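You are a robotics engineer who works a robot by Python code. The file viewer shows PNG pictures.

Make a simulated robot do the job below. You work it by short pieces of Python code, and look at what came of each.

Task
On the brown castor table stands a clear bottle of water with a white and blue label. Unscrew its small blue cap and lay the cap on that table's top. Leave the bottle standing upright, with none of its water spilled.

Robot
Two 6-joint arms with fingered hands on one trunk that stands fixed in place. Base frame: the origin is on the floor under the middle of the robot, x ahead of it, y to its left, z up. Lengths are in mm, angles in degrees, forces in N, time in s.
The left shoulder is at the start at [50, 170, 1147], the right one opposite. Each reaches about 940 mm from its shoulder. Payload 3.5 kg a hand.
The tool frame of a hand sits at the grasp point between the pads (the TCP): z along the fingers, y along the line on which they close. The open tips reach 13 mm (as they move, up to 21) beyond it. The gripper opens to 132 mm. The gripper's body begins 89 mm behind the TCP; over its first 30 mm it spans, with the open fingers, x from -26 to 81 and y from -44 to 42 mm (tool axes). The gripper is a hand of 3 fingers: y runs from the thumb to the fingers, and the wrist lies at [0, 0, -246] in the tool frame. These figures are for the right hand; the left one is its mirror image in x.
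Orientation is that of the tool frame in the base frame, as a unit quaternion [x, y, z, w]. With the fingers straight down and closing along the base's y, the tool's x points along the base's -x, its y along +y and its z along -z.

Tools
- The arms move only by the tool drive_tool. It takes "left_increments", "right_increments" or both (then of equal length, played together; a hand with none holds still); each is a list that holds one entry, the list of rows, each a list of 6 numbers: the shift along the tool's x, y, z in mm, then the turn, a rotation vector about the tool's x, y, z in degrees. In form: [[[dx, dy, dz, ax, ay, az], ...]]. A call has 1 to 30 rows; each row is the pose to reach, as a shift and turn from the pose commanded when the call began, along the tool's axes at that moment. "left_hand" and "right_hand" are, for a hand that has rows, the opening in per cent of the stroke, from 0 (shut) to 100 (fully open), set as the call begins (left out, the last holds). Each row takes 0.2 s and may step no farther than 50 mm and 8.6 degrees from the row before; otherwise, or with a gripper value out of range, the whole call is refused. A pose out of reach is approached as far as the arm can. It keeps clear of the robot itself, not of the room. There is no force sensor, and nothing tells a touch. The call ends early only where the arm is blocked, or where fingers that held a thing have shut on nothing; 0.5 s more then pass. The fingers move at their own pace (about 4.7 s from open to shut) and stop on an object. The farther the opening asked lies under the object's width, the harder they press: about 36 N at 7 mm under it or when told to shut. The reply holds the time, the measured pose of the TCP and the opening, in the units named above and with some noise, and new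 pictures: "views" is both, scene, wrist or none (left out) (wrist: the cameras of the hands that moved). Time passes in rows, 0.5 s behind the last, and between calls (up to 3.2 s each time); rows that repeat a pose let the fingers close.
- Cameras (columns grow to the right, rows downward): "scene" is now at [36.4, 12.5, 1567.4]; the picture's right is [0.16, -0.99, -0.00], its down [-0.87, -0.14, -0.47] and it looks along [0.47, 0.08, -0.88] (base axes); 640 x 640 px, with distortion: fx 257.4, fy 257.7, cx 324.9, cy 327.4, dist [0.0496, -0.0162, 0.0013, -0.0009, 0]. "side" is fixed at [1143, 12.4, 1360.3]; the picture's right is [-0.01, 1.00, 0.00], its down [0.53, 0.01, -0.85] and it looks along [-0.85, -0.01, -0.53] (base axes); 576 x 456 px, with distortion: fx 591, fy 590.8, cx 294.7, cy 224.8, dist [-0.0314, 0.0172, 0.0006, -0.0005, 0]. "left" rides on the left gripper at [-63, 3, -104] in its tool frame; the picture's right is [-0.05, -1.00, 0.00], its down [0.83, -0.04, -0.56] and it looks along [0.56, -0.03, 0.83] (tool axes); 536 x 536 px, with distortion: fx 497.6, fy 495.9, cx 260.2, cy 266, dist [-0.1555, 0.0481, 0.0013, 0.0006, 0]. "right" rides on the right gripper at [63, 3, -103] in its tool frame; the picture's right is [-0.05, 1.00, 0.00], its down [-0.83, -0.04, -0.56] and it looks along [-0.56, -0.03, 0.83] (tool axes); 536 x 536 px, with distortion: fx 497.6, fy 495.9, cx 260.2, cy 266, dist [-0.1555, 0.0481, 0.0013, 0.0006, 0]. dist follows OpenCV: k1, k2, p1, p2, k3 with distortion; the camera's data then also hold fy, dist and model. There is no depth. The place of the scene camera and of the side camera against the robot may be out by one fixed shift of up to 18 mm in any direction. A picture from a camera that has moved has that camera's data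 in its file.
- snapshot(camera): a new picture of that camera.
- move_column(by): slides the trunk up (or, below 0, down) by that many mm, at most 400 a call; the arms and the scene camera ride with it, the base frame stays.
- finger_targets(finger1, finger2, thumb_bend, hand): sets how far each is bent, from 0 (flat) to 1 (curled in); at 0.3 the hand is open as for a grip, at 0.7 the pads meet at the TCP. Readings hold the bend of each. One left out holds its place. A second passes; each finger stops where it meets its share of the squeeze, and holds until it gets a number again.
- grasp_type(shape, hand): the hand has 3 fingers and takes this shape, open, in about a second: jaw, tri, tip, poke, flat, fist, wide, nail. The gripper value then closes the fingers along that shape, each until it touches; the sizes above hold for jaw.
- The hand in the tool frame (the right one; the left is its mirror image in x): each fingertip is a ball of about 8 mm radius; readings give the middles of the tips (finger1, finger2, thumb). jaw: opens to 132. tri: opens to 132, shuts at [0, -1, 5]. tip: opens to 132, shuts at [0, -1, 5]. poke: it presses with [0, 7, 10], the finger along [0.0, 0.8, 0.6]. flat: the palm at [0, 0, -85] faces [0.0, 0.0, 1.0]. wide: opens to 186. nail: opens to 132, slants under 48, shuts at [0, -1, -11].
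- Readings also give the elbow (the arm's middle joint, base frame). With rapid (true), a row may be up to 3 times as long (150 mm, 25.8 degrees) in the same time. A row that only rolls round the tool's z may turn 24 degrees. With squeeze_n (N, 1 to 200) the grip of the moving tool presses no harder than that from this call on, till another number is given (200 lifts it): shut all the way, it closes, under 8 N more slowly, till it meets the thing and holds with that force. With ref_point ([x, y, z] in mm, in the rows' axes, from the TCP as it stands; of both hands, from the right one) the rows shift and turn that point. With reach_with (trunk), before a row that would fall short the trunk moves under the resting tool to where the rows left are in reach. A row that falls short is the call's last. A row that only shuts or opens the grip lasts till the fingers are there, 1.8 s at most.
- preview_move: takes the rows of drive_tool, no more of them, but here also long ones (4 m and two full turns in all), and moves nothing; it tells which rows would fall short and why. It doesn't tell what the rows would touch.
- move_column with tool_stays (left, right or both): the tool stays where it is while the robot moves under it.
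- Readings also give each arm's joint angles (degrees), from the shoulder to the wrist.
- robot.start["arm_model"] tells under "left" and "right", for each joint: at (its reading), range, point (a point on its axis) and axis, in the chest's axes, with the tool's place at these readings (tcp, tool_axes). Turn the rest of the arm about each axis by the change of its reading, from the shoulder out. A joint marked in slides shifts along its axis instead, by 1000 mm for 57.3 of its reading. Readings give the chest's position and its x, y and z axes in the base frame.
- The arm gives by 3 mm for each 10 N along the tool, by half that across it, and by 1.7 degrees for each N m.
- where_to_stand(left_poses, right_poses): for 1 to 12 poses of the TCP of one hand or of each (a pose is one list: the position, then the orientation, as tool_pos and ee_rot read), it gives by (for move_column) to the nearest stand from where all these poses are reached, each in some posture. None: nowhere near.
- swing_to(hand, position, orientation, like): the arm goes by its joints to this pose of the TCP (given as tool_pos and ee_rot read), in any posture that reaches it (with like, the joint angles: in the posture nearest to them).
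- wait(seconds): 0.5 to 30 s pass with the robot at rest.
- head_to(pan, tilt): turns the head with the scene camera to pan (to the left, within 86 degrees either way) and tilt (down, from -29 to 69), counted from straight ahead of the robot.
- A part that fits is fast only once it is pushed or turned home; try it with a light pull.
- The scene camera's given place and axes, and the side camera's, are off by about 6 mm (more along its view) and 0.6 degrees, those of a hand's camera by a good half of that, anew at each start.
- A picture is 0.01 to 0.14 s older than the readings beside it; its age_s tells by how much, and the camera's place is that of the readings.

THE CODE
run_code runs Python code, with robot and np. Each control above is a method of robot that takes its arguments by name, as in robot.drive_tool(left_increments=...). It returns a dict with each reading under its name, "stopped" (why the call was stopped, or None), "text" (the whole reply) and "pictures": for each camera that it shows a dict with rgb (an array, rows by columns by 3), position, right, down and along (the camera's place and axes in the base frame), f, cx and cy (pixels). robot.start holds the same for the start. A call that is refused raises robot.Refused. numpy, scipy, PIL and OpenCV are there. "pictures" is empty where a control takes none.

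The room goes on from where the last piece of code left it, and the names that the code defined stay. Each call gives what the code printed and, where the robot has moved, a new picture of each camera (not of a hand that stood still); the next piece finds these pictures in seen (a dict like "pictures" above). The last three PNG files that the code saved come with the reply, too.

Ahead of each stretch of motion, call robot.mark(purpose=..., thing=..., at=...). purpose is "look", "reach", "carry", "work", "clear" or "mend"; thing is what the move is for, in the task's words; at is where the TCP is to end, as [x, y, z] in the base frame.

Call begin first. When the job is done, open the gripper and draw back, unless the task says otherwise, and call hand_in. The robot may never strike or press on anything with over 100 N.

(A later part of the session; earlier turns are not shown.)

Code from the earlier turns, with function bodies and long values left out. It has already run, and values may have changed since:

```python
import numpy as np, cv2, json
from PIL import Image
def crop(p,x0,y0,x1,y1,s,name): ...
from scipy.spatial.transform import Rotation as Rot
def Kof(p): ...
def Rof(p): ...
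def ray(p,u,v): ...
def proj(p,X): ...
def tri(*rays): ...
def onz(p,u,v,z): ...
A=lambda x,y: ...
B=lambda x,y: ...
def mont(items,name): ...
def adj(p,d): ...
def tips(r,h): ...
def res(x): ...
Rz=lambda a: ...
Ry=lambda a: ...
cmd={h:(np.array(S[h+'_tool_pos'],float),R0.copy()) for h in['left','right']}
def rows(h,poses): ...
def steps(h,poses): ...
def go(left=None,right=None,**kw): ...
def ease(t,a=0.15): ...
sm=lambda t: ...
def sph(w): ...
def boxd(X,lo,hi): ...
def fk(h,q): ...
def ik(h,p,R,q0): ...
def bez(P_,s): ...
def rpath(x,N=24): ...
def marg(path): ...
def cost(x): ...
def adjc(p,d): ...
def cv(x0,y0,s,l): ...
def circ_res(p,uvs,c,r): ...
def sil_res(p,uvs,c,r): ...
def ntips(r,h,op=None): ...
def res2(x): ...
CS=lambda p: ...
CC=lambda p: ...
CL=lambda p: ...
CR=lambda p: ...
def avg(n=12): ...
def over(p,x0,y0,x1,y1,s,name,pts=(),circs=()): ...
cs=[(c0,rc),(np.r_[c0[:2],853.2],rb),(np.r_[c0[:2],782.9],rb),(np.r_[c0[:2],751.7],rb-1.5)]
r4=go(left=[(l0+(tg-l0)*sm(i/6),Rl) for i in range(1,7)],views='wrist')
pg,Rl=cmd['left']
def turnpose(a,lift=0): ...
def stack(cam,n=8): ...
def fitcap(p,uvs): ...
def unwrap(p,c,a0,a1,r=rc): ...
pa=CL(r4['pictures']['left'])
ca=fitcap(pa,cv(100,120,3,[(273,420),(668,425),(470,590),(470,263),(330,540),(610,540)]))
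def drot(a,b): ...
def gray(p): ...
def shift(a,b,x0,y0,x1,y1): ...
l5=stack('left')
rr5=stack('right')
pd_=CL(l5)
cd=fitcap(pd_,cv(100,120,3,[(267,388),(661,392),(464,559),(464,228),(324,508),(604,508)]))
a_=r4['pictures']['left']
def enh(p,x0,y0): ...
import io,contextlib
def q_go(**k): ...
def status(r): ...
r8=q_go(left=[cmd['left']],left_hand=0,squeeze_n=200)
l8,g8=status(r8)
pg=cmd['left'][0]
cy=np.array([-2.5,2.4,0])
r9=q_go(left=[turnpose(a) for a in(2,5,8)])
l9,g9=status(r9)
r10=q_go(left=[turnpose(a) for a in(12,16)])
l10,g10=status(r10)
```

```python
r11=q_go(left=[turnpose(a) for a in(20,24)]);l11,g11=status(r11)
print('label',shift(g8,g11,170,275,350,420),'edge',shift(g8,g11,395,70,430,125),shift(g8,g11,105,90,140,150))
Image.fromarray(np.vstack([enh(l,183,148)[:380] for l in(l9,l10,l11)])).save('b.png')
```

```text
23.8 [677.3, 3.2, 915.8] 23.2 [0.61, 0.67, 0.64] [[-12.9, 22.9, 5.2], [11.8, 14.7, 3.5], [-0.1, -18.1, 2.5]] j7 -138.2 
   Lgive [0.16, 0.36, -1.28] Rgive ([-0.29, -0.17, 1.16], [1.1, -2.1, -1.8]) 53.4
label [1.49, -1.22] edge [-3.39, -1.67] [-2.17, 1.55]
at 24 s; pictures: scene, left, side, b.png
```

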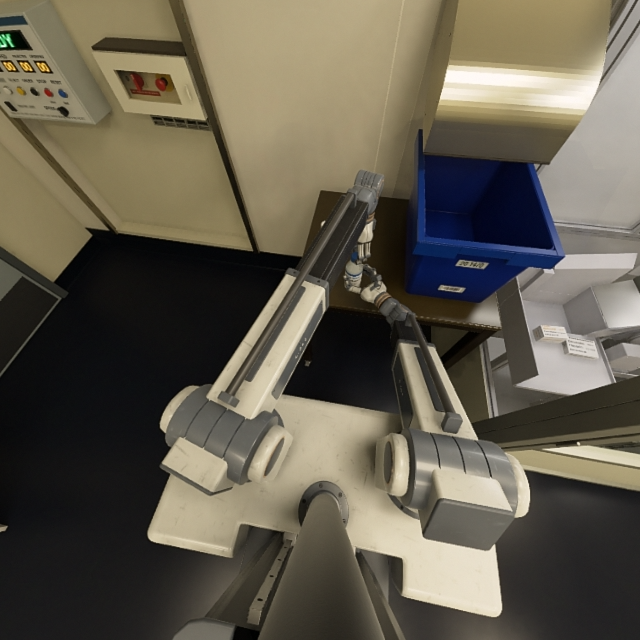

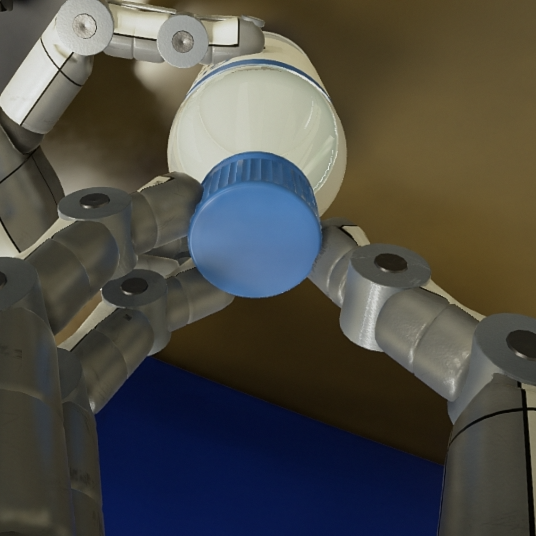

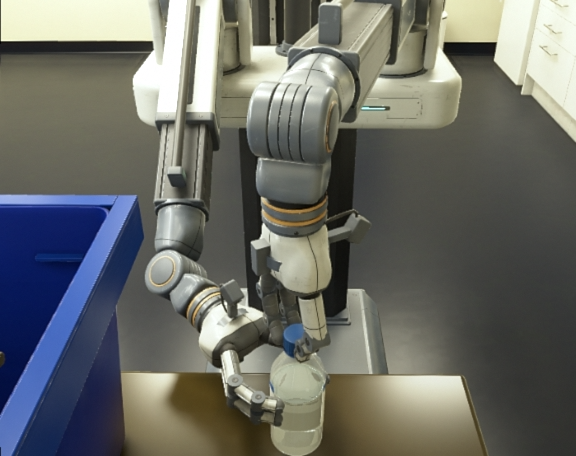

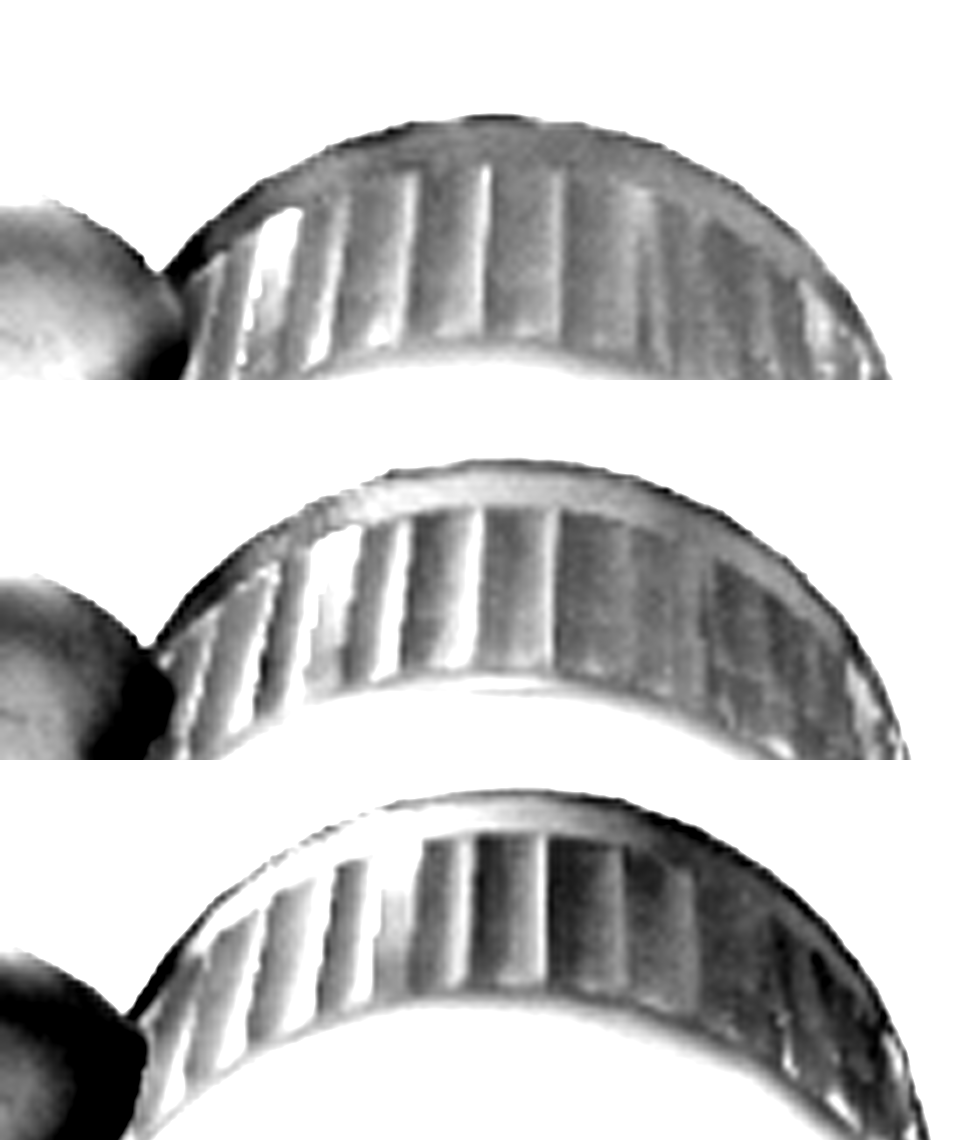

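```python
r12=robot.finger_targets(finger1=0.9,thumb_bend=0.9,hand='left');print(r12['stopped']);l12,g12=status(r12)
print(r12['text'][:400])
print('cap',shift(l11,l12,205,265,310,300),'f1',shift(l11,l12,55,185,115,225),'thumb',shift(l11,l12,360,245,425,285),'f2',shift(l11,l12,100,270,150,305))
mont([(l11,130,130,270,200,2),(l12,130,130,270,200,2)],'b.png')
```

```text
None
25.0 [677.2, 2.5, 917.5] 27.7 [0.6, 0.7, 0.68] [[-12.4, 22.4, 7.5], [12.4, 9.0, 2.1], [0.5, -17.4, 6.2]] j7 -137.5 
   Lgive [0.2, 0.11, -0.69] Rgive ([-0.38, -0.39, 0.63], [-0.2, 0.1, -0.4]) 53.2
time_s: 25.0
left_tool_pos: [677.2, 2.5, 917.5]
left_ee_rot: [0.855, -0.519, -0.002, -0.001]
left_opening: 27.7
left_shape: fingers
left_bend: [0.6, 0.7, 0.68]
left_fingertips: [[-12.4, 22.4, 7.5], [12.4, 9.0, 2.1], [0.5, -17.4, 6.2]]
left_joint angles: [-15.0, 91.6, 0.0, 13.2, -0.1, -91.8, -137.5]
left_elbow: [580.8, 27.3, 1161.3]
right_tool_pos: [672.4, 4.3, 827.7]
right_ee_rot: [0.692, 0.273, 0
cap [1.05, -14.32] f1 [7.61, -2.29] thumb [-9.4, -7.61] f2 [17.82, 0.6]
at 25 s; pictures: scene, left, side, b.png
```

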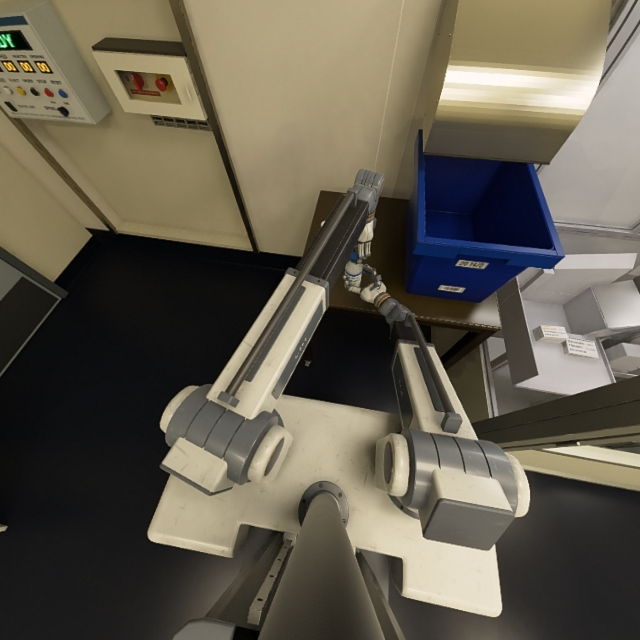

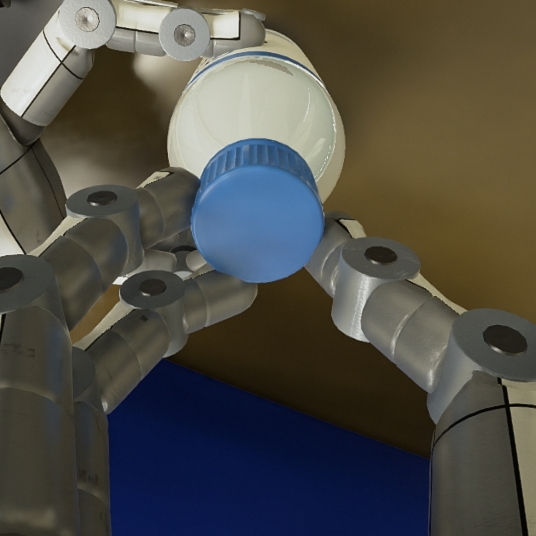

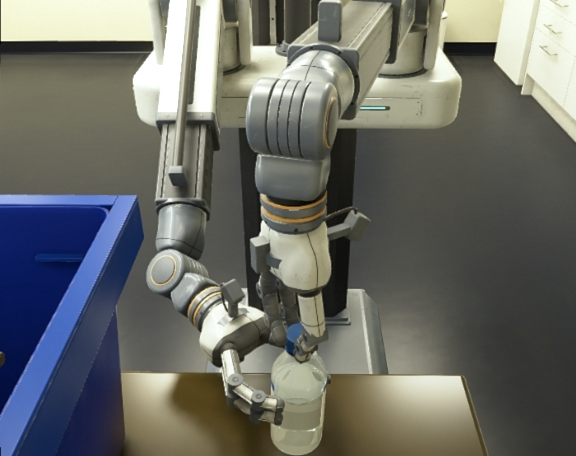

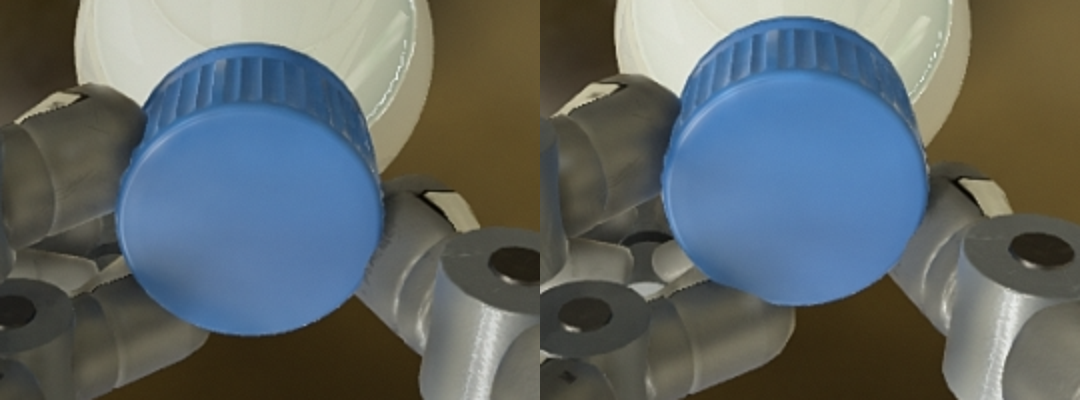

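```python
def turn_from(base,c,a,lift=0):
    p,R=base;c=np.array(c,float);Q=Rz(a)@R;return p+R@c-Q@c+[0,0,3.0*a/360+lift],Q
b0=cmd['left']
r13=q_go(left=[turn_from(b0,[-8,2.4,0],a) for a in(4,9)]);l13,g13=status(r13)
print('label',shift(g8,g13,170,275,350,420),'edge',shift(g8,g13,395,70,430,125),shift(g8,g13,105,90,140,150))
Image.fromarray(np.vstack([enh(l,186,y)[:380] for l,y in((l11,146),(l12,132),(l13,128))])).save('b.png')
```

```text
25.8 [678.4, 2.4, 919.0] 27.2 [0.59, 0.76, 0.69] [[-11.5, 24.6, 7.8], [11.0, -1.8, -3.5], [-0.5, -14.5, 7.3]] j7 -128.6 
   Lgive [0.06, -0.21, -0.67] Rgive ([-0.58, -0.34, 0.68], [-2.1, -0.6, -0.2]) 53.1
label [5.23, 3.09] edge [-11.64, -1.16] [-0.13, -4.67]
at 26 s; pictures: scene, left, side, b.png
```

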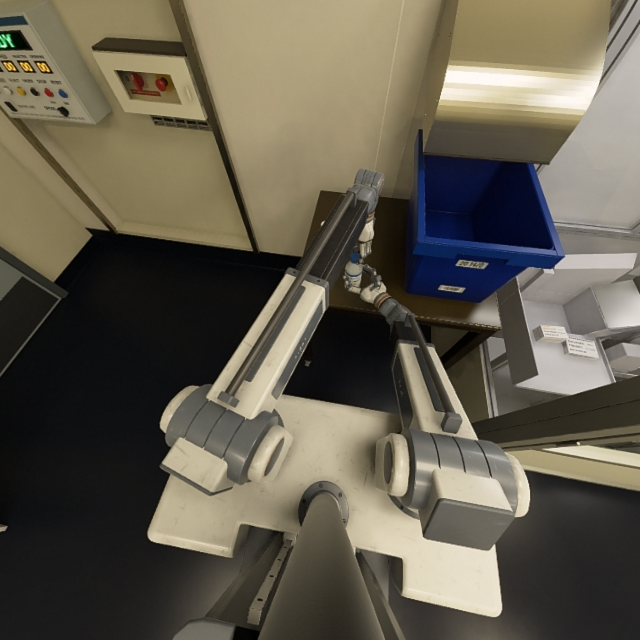

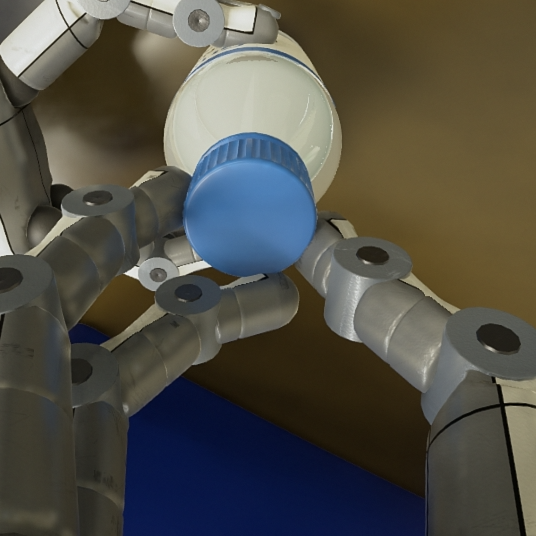

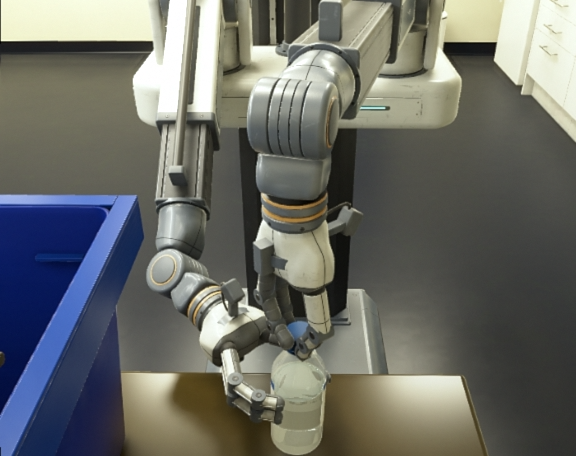

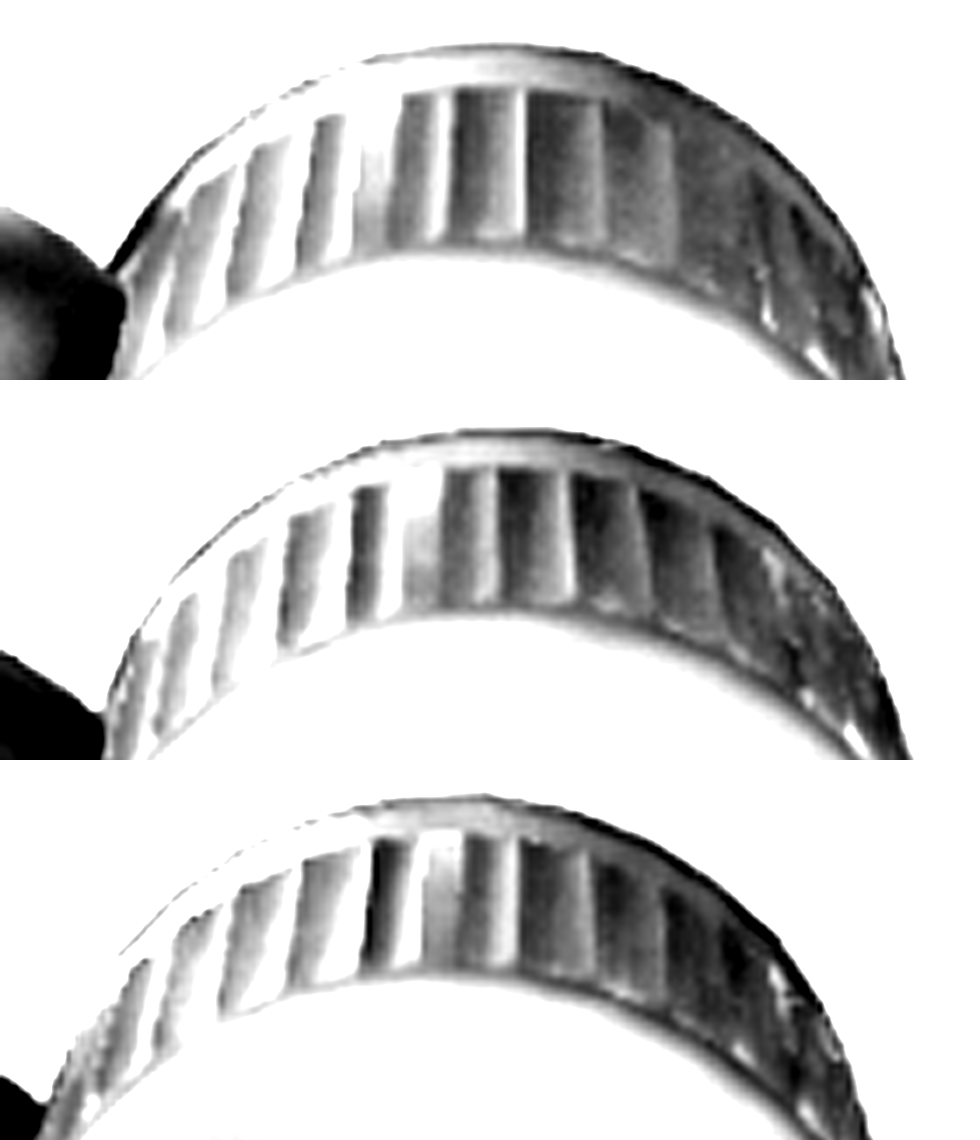

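```python
robot.mark(purpose='mend',thing='small blue cap',at=[677,0,916])
r14=robot.finger_targets(finger1=0.53,finger2=0.5,thumb_bend=0.55,hand='left');l14,g14=status(r14)
print('label',shift(g8,g14,170,275,350,420))
mont([(g8,0,0,536,536,1),(g13,0,0,536,536,1),(g14,0,0,536,536,1)],'b.png')
```

```text
27.7 [678.0, 4.2, 915.2] 56.2 [0.53, 0.5, 0.55] [[-11.8, 36.2, 3.7], [11.6, 40.2, 4.8], [-0.1, -33.9, 3.7]] j7 -128.3 
   Lgive [0.3, 0.08, -0.36] Rgive ([0.04, 0.1, 0.01], [-1.8, -0.8, -1.2]) 53.4
label [-1.36, 0.68]
at 28 s; pictures: scene, right, left, side, b.png
```

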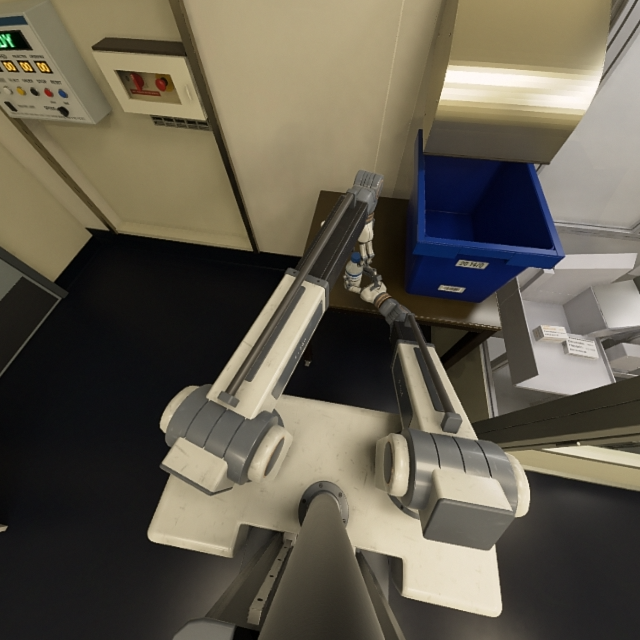

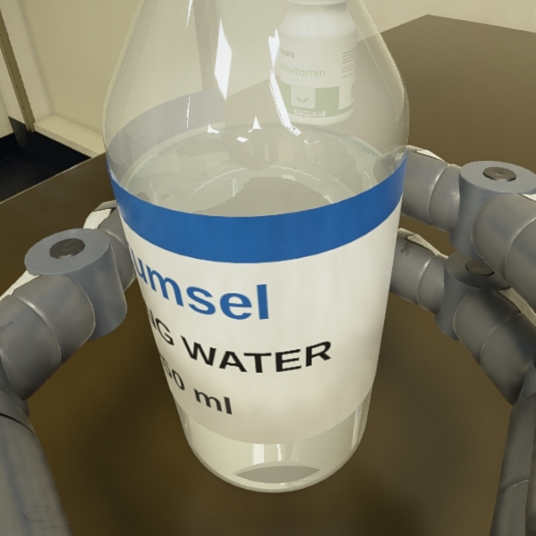

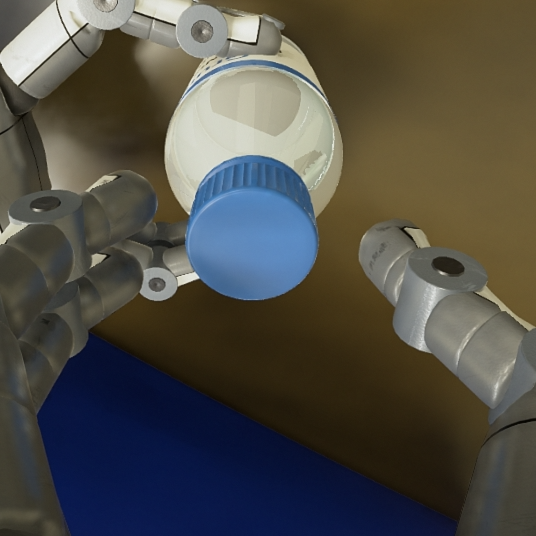

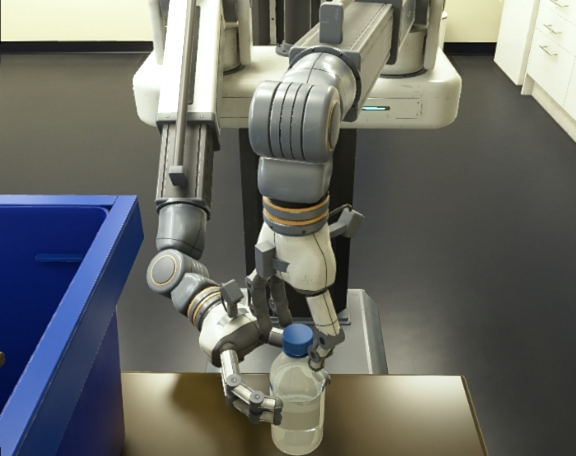

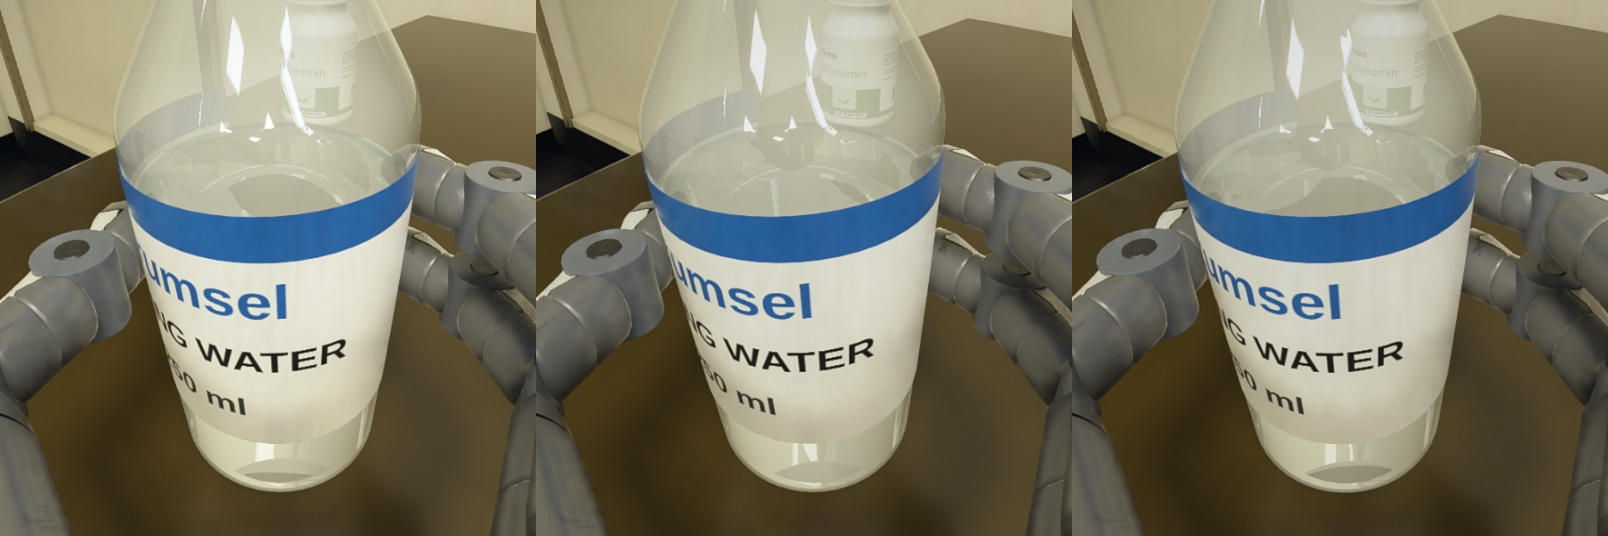

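```python
p,R=cmd['left']
r15=q_go(left=[(p+R@[1.7,1.5,0],R)],squeeze_n=8);l15,g15=status(r15)
r16=robot.finger_targets(finger1=0.95,thumb_bend=0.95,hand='left');l16,g16=status(r16)
crop(l16,110,130,430,350,3,'b.png')
```

```text
28.2 [677.3, 2.4, 915.5] 56.2 [0.53, 0.5, 0.55] [[-11.8, 36.2, 3.7], [11.6, 40.2, 4.8], [-0.1, -33.9, 3.7]] j7 -128.1 
   Lgive [0.14, 0.1, -0.3] Rgive ([0.05, 0.09, 0.01], [-1.8, -0.8, -1.2]) 53.4
29.5 [678.0, 3.0, 914.7] 29.6 [0.59, 0.5, 0.61] [[-12.1, 26.8, 3.6], [11.6, 40.2, 4.8], [0.6, -16.6, -0.3]] j7 -128.1 
   Lgive [0.17, 0.09, -0.43] Rgive ([0.09, -0.04, -0.06], [-1.4, -1.3, -0.6]) 53.4
at 29 s; pictures: scene, left, side, b.png
```

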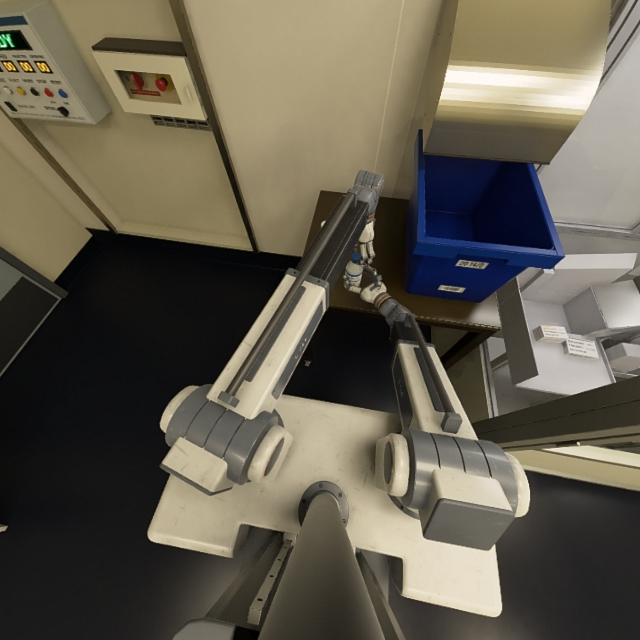

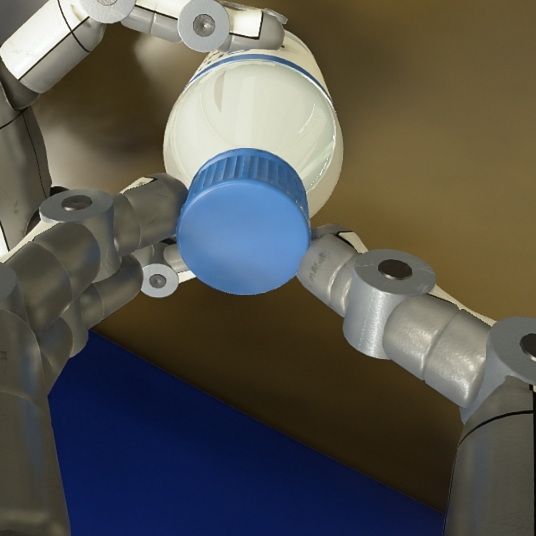

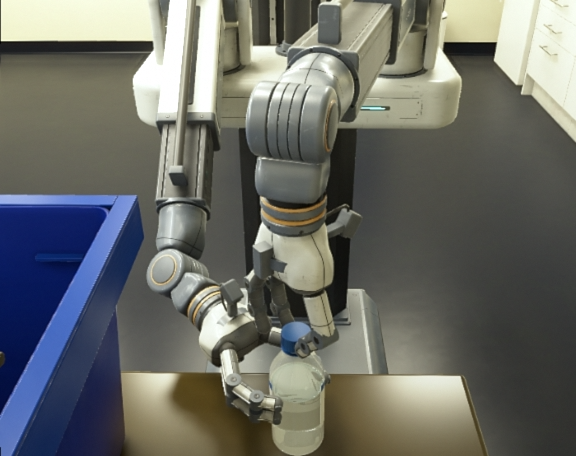

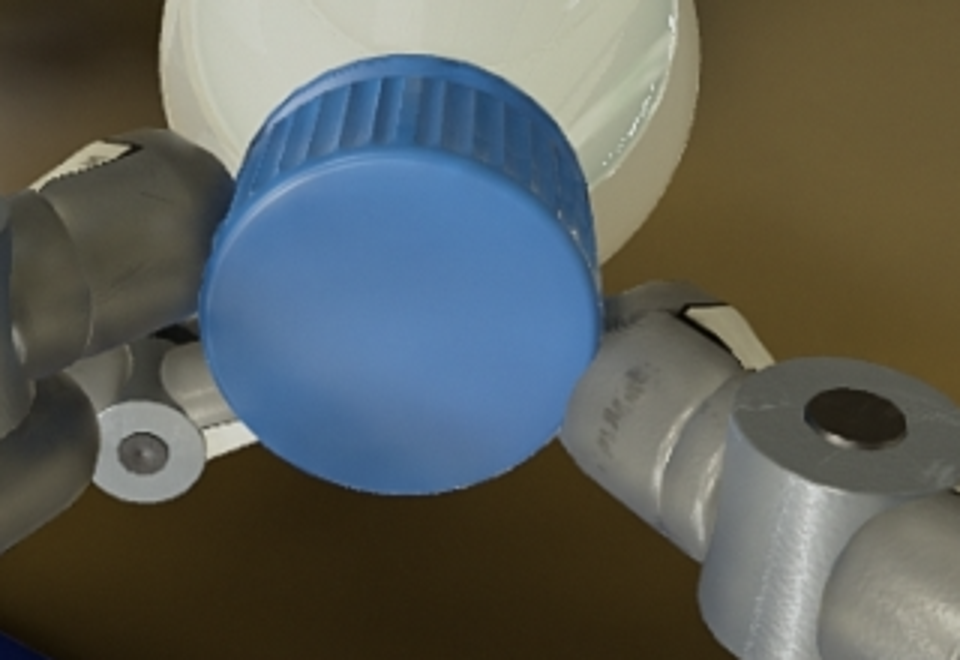

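```python
r17=robot.finger_targets(finger1=0.57,thumb_bend=0.59,hand='left');l17,g17=status(r17)
p,R=cmd['left']
r18=q_go(left=[(p+R@[0,1.0,4],R)],squeeze_n=200);l18,g18=status(r18)
r19=robot.finger_targets(finger1=0.85,thumb_bend=0.9,hand='left');l19,g19=status(r19)
crop(l19,110,130,430,350,3,'b.png')
```

```text
30.8 [677.3, 2.7, 914.9] 42.6 [0.56, 0.5, 0.59] [[-11.5, 30.9, 5.0], [11.6, 40.2, 4.8], [-0.2, -24.7, 3.4]] j7 -128.2 
   Lgive [0.19, 0.04, -0.35] Rgive ([0.11, 0.12, -0.03], [1.3, -0.6, -0.7]) 53.4
31.4 [676.7, 1.6, 911.1] 44.1 [0.56, 0.5, 0.59] [[-11.5, 30.9, 5.0], [11.6, 40.2, 4.8], [-0.2, -26.8, 4.0]] j7 -128.0 
   Lgive [0.11, -0.05, -0.3] Rgive ([0.11, 0.12, -0.03], [1.3, -0.7, -0.7]) 53.4
32.6 [676.8, 0.8, 907.5] 27.9 [0.5, 0.5, 0.68] [[-11.4, 40.0, 6.6], [11.6, 40.2, 4.8], [0.1, 3.2, -10.3]] j7 -128.0 
   Lgive [-0.05, 0.5, -0.2] Rgive ([0.36, -0.73, -0.11], [-2.4, -2.3, 0.6]) 53.2
at 33 s; pictures: scene, left, side, b.png
```

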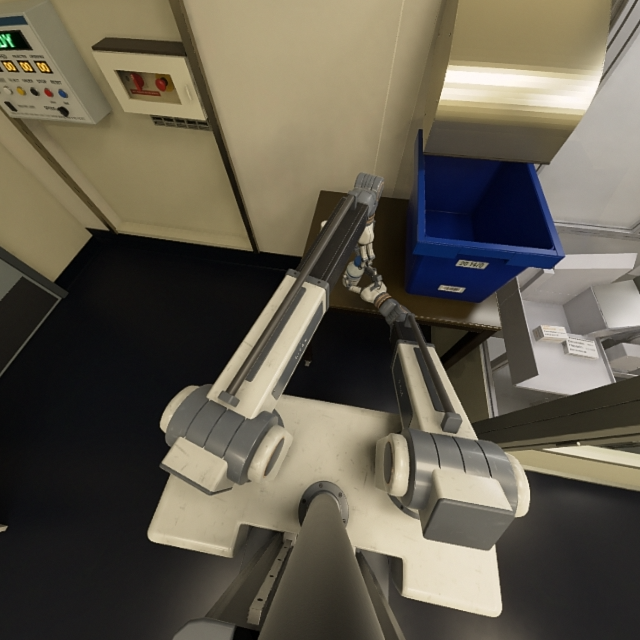

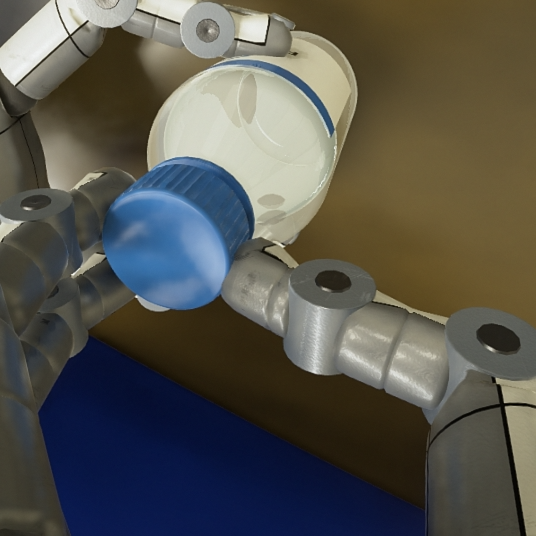

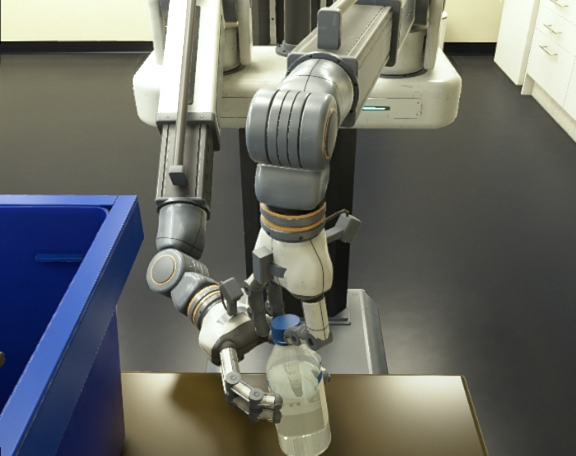

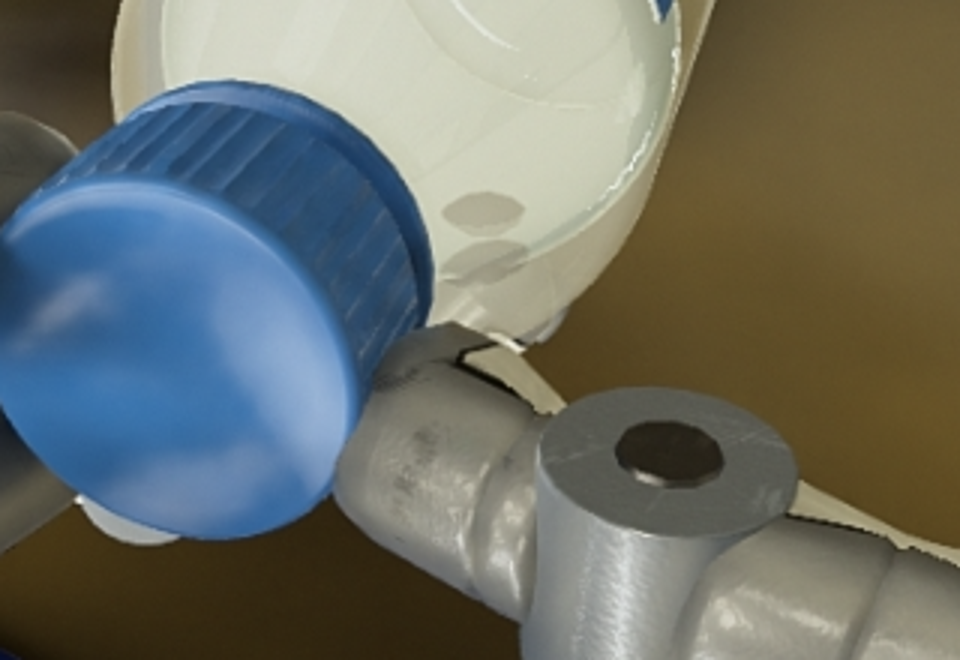

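```python
s19=stack('side');g19=stack('right')
mont([(g14,0,0,536,536,1),(g19,0,0,536,536,1)],'a.png')
over(CS(s19),230,290,370,456,6,'b.png',tips(r19,'right'),cs)
print(fitcap(CL(l19),[(103,250),(229,262),(166,189),(182,310),(125,290),(212,209)]),tri(ray(CL(l19),166,250),ray(CS(s19),285.5,323)))
```

```text
[ 650.1   60.9 1015.1] (array([656.6,  -6.3, 917.4]), [0.5, 0.5])
at 33 s; pictures: a.png, b.png
```

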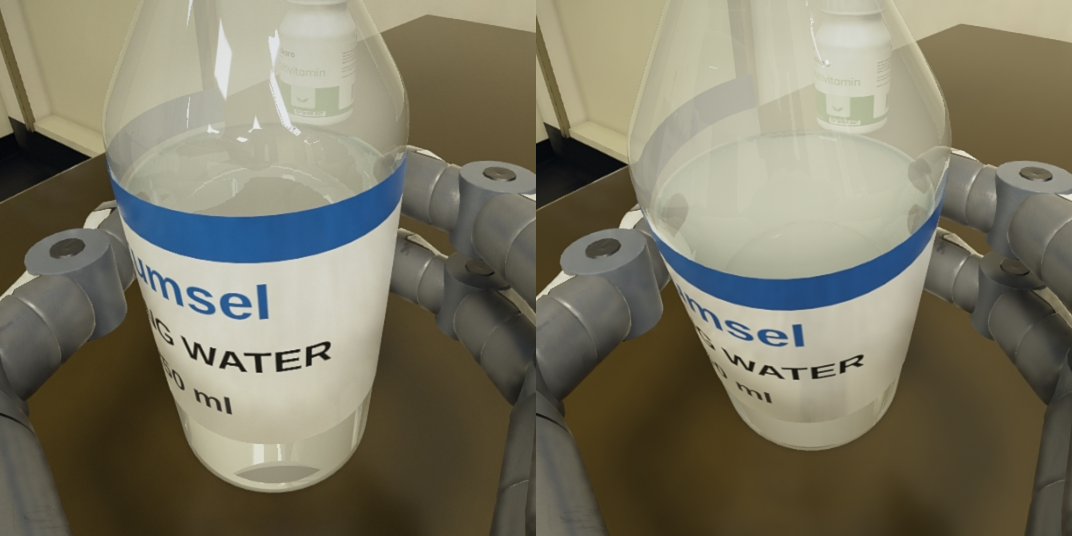

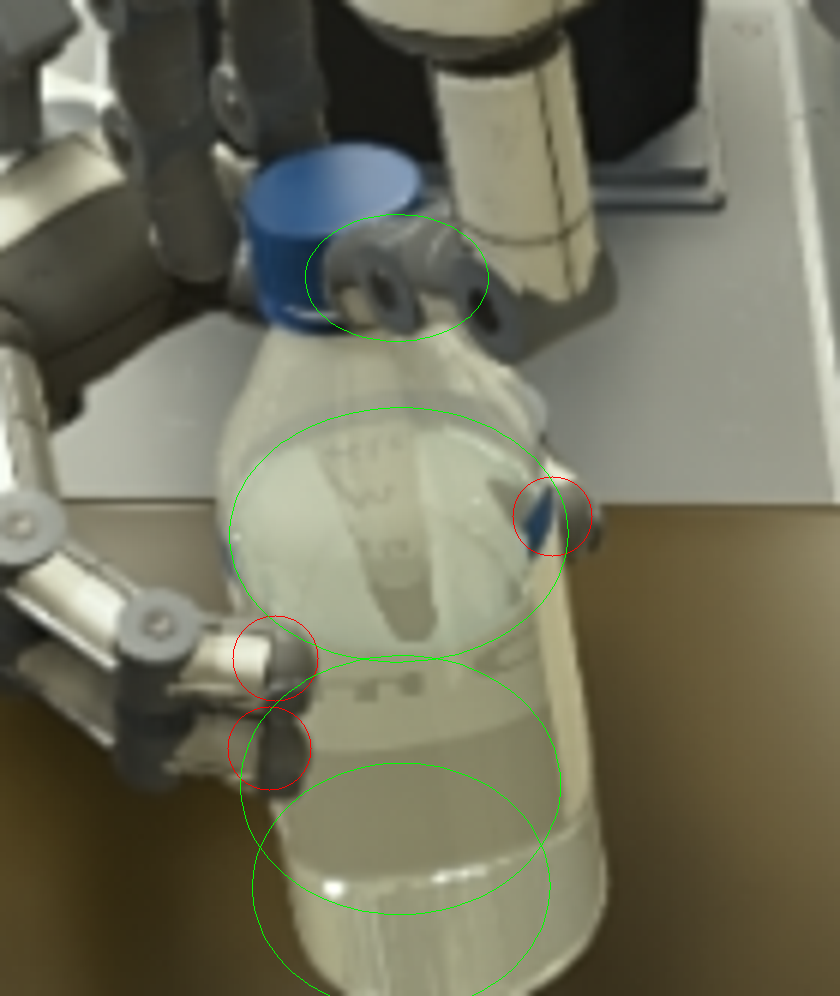

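```python
robot.mark(purpose='mend',thing='clear bottle of water',at=[677,2,912])
r20=q_go(left=[cmd['left']],left_hand=25);l20,g20=status(r20);print(r20['left_shape'])
s20=stack('side');over(CS(s20),230,290,370,456,6,'b.png',tips(r20,'right'),cs)
mont([(g8,0,0,536,536,1),(g20,0,0,536,536,1)],'a.png')
```

```text
33.7 [676.8, 1.8, 910.8] 32.2 [0.56, 0.61, 0.63] [[-12.2, 31.1, 5.2], [12.3, 24.2, 5.1], [-0.2, -17.3, 2.9]] j7 -127.9 
   Lgive [0.15, 0.14, -0.13] Rgive ([0.16, -0.11, 0.1], [0.0, -2.2, 0.9]) 53.5
jaw
at 34 s; pictures: scene, left, side, b.png, a.png
```

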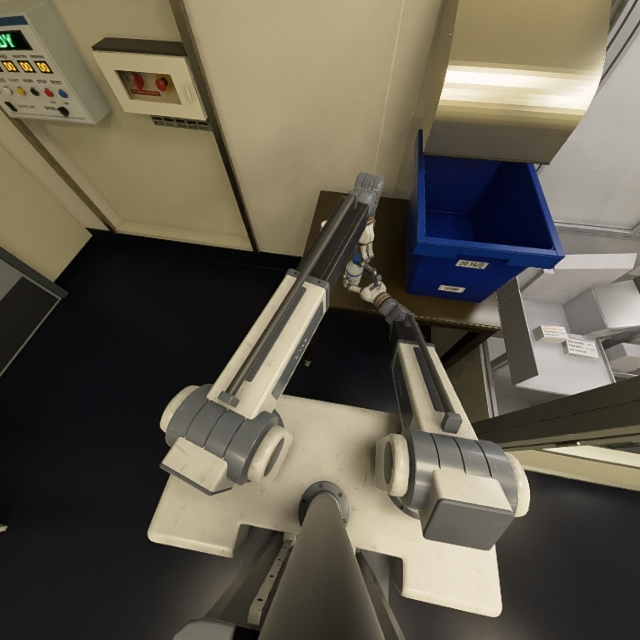

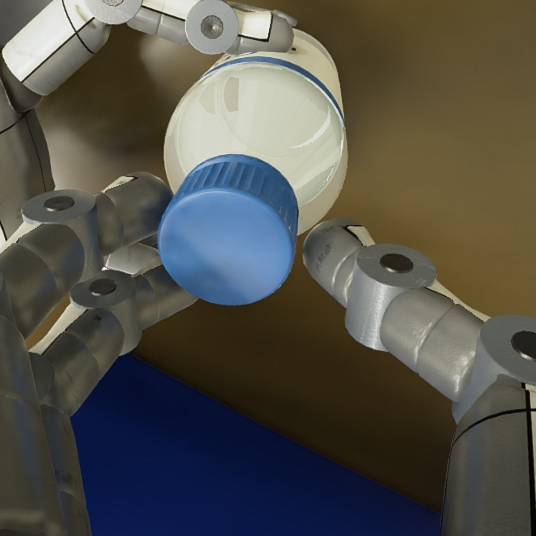

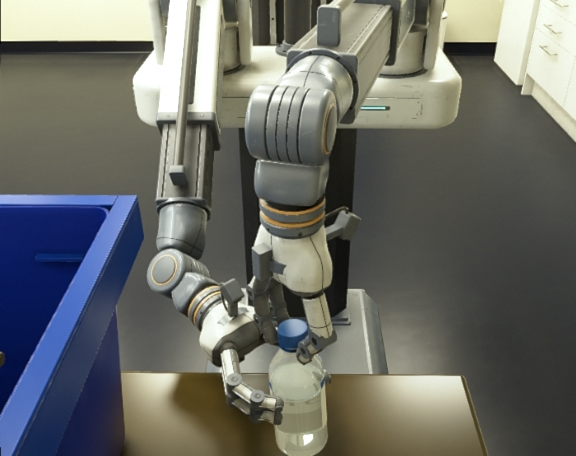

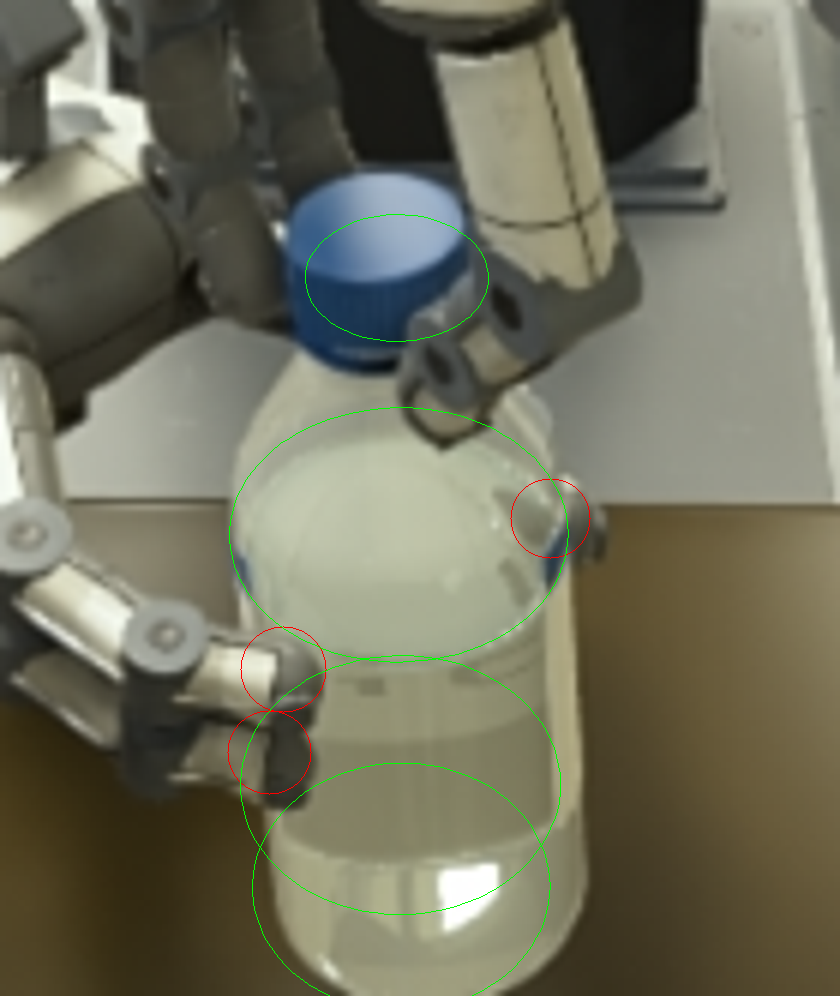

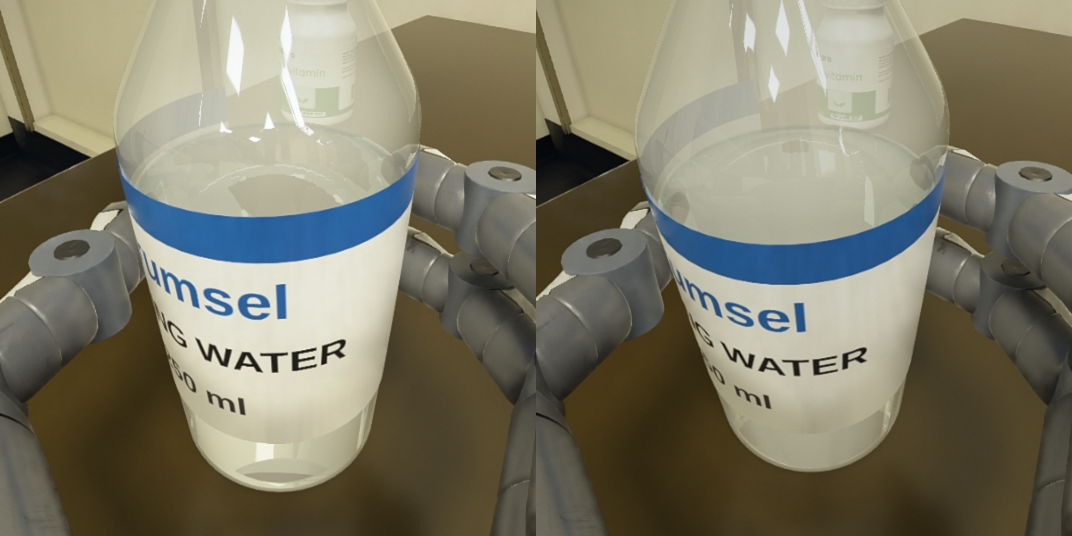

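```python
p,R=cmd['left']
r21=q_go(left=[(p+np.array([3,5,1.5])*sm(i/5),R) for i in range(1,6)],right=[cmd['right']]*5,left_hand=38,right_hand=56);l21,g21=status(r21)
s21=stack('side');over(CS(s21),230,290,370,456,6,'b.png',tips(r21,'right'),cs)
mont([(g8,0,0,536,536,1),(g21,0,0,536,536,1)],'a.png')
```

```text
35.8 [679.2, 6.5, 911.8] 49.8 [0.54, 0.55, 0.55] [[-11.6, 33.1, 6.5], [12.4, 32.9, 4.6], [-0.3, -34.2, 4.2]] j7 -128.5 
   Lgive [0.08, 0.08, -0.13] Rgive ([0.09, 0.07, 0.04], [0.5, -1.8, -1.9]) 73.9
at 36 s; pictures: scene, right, left, side, b.png, a.png
```

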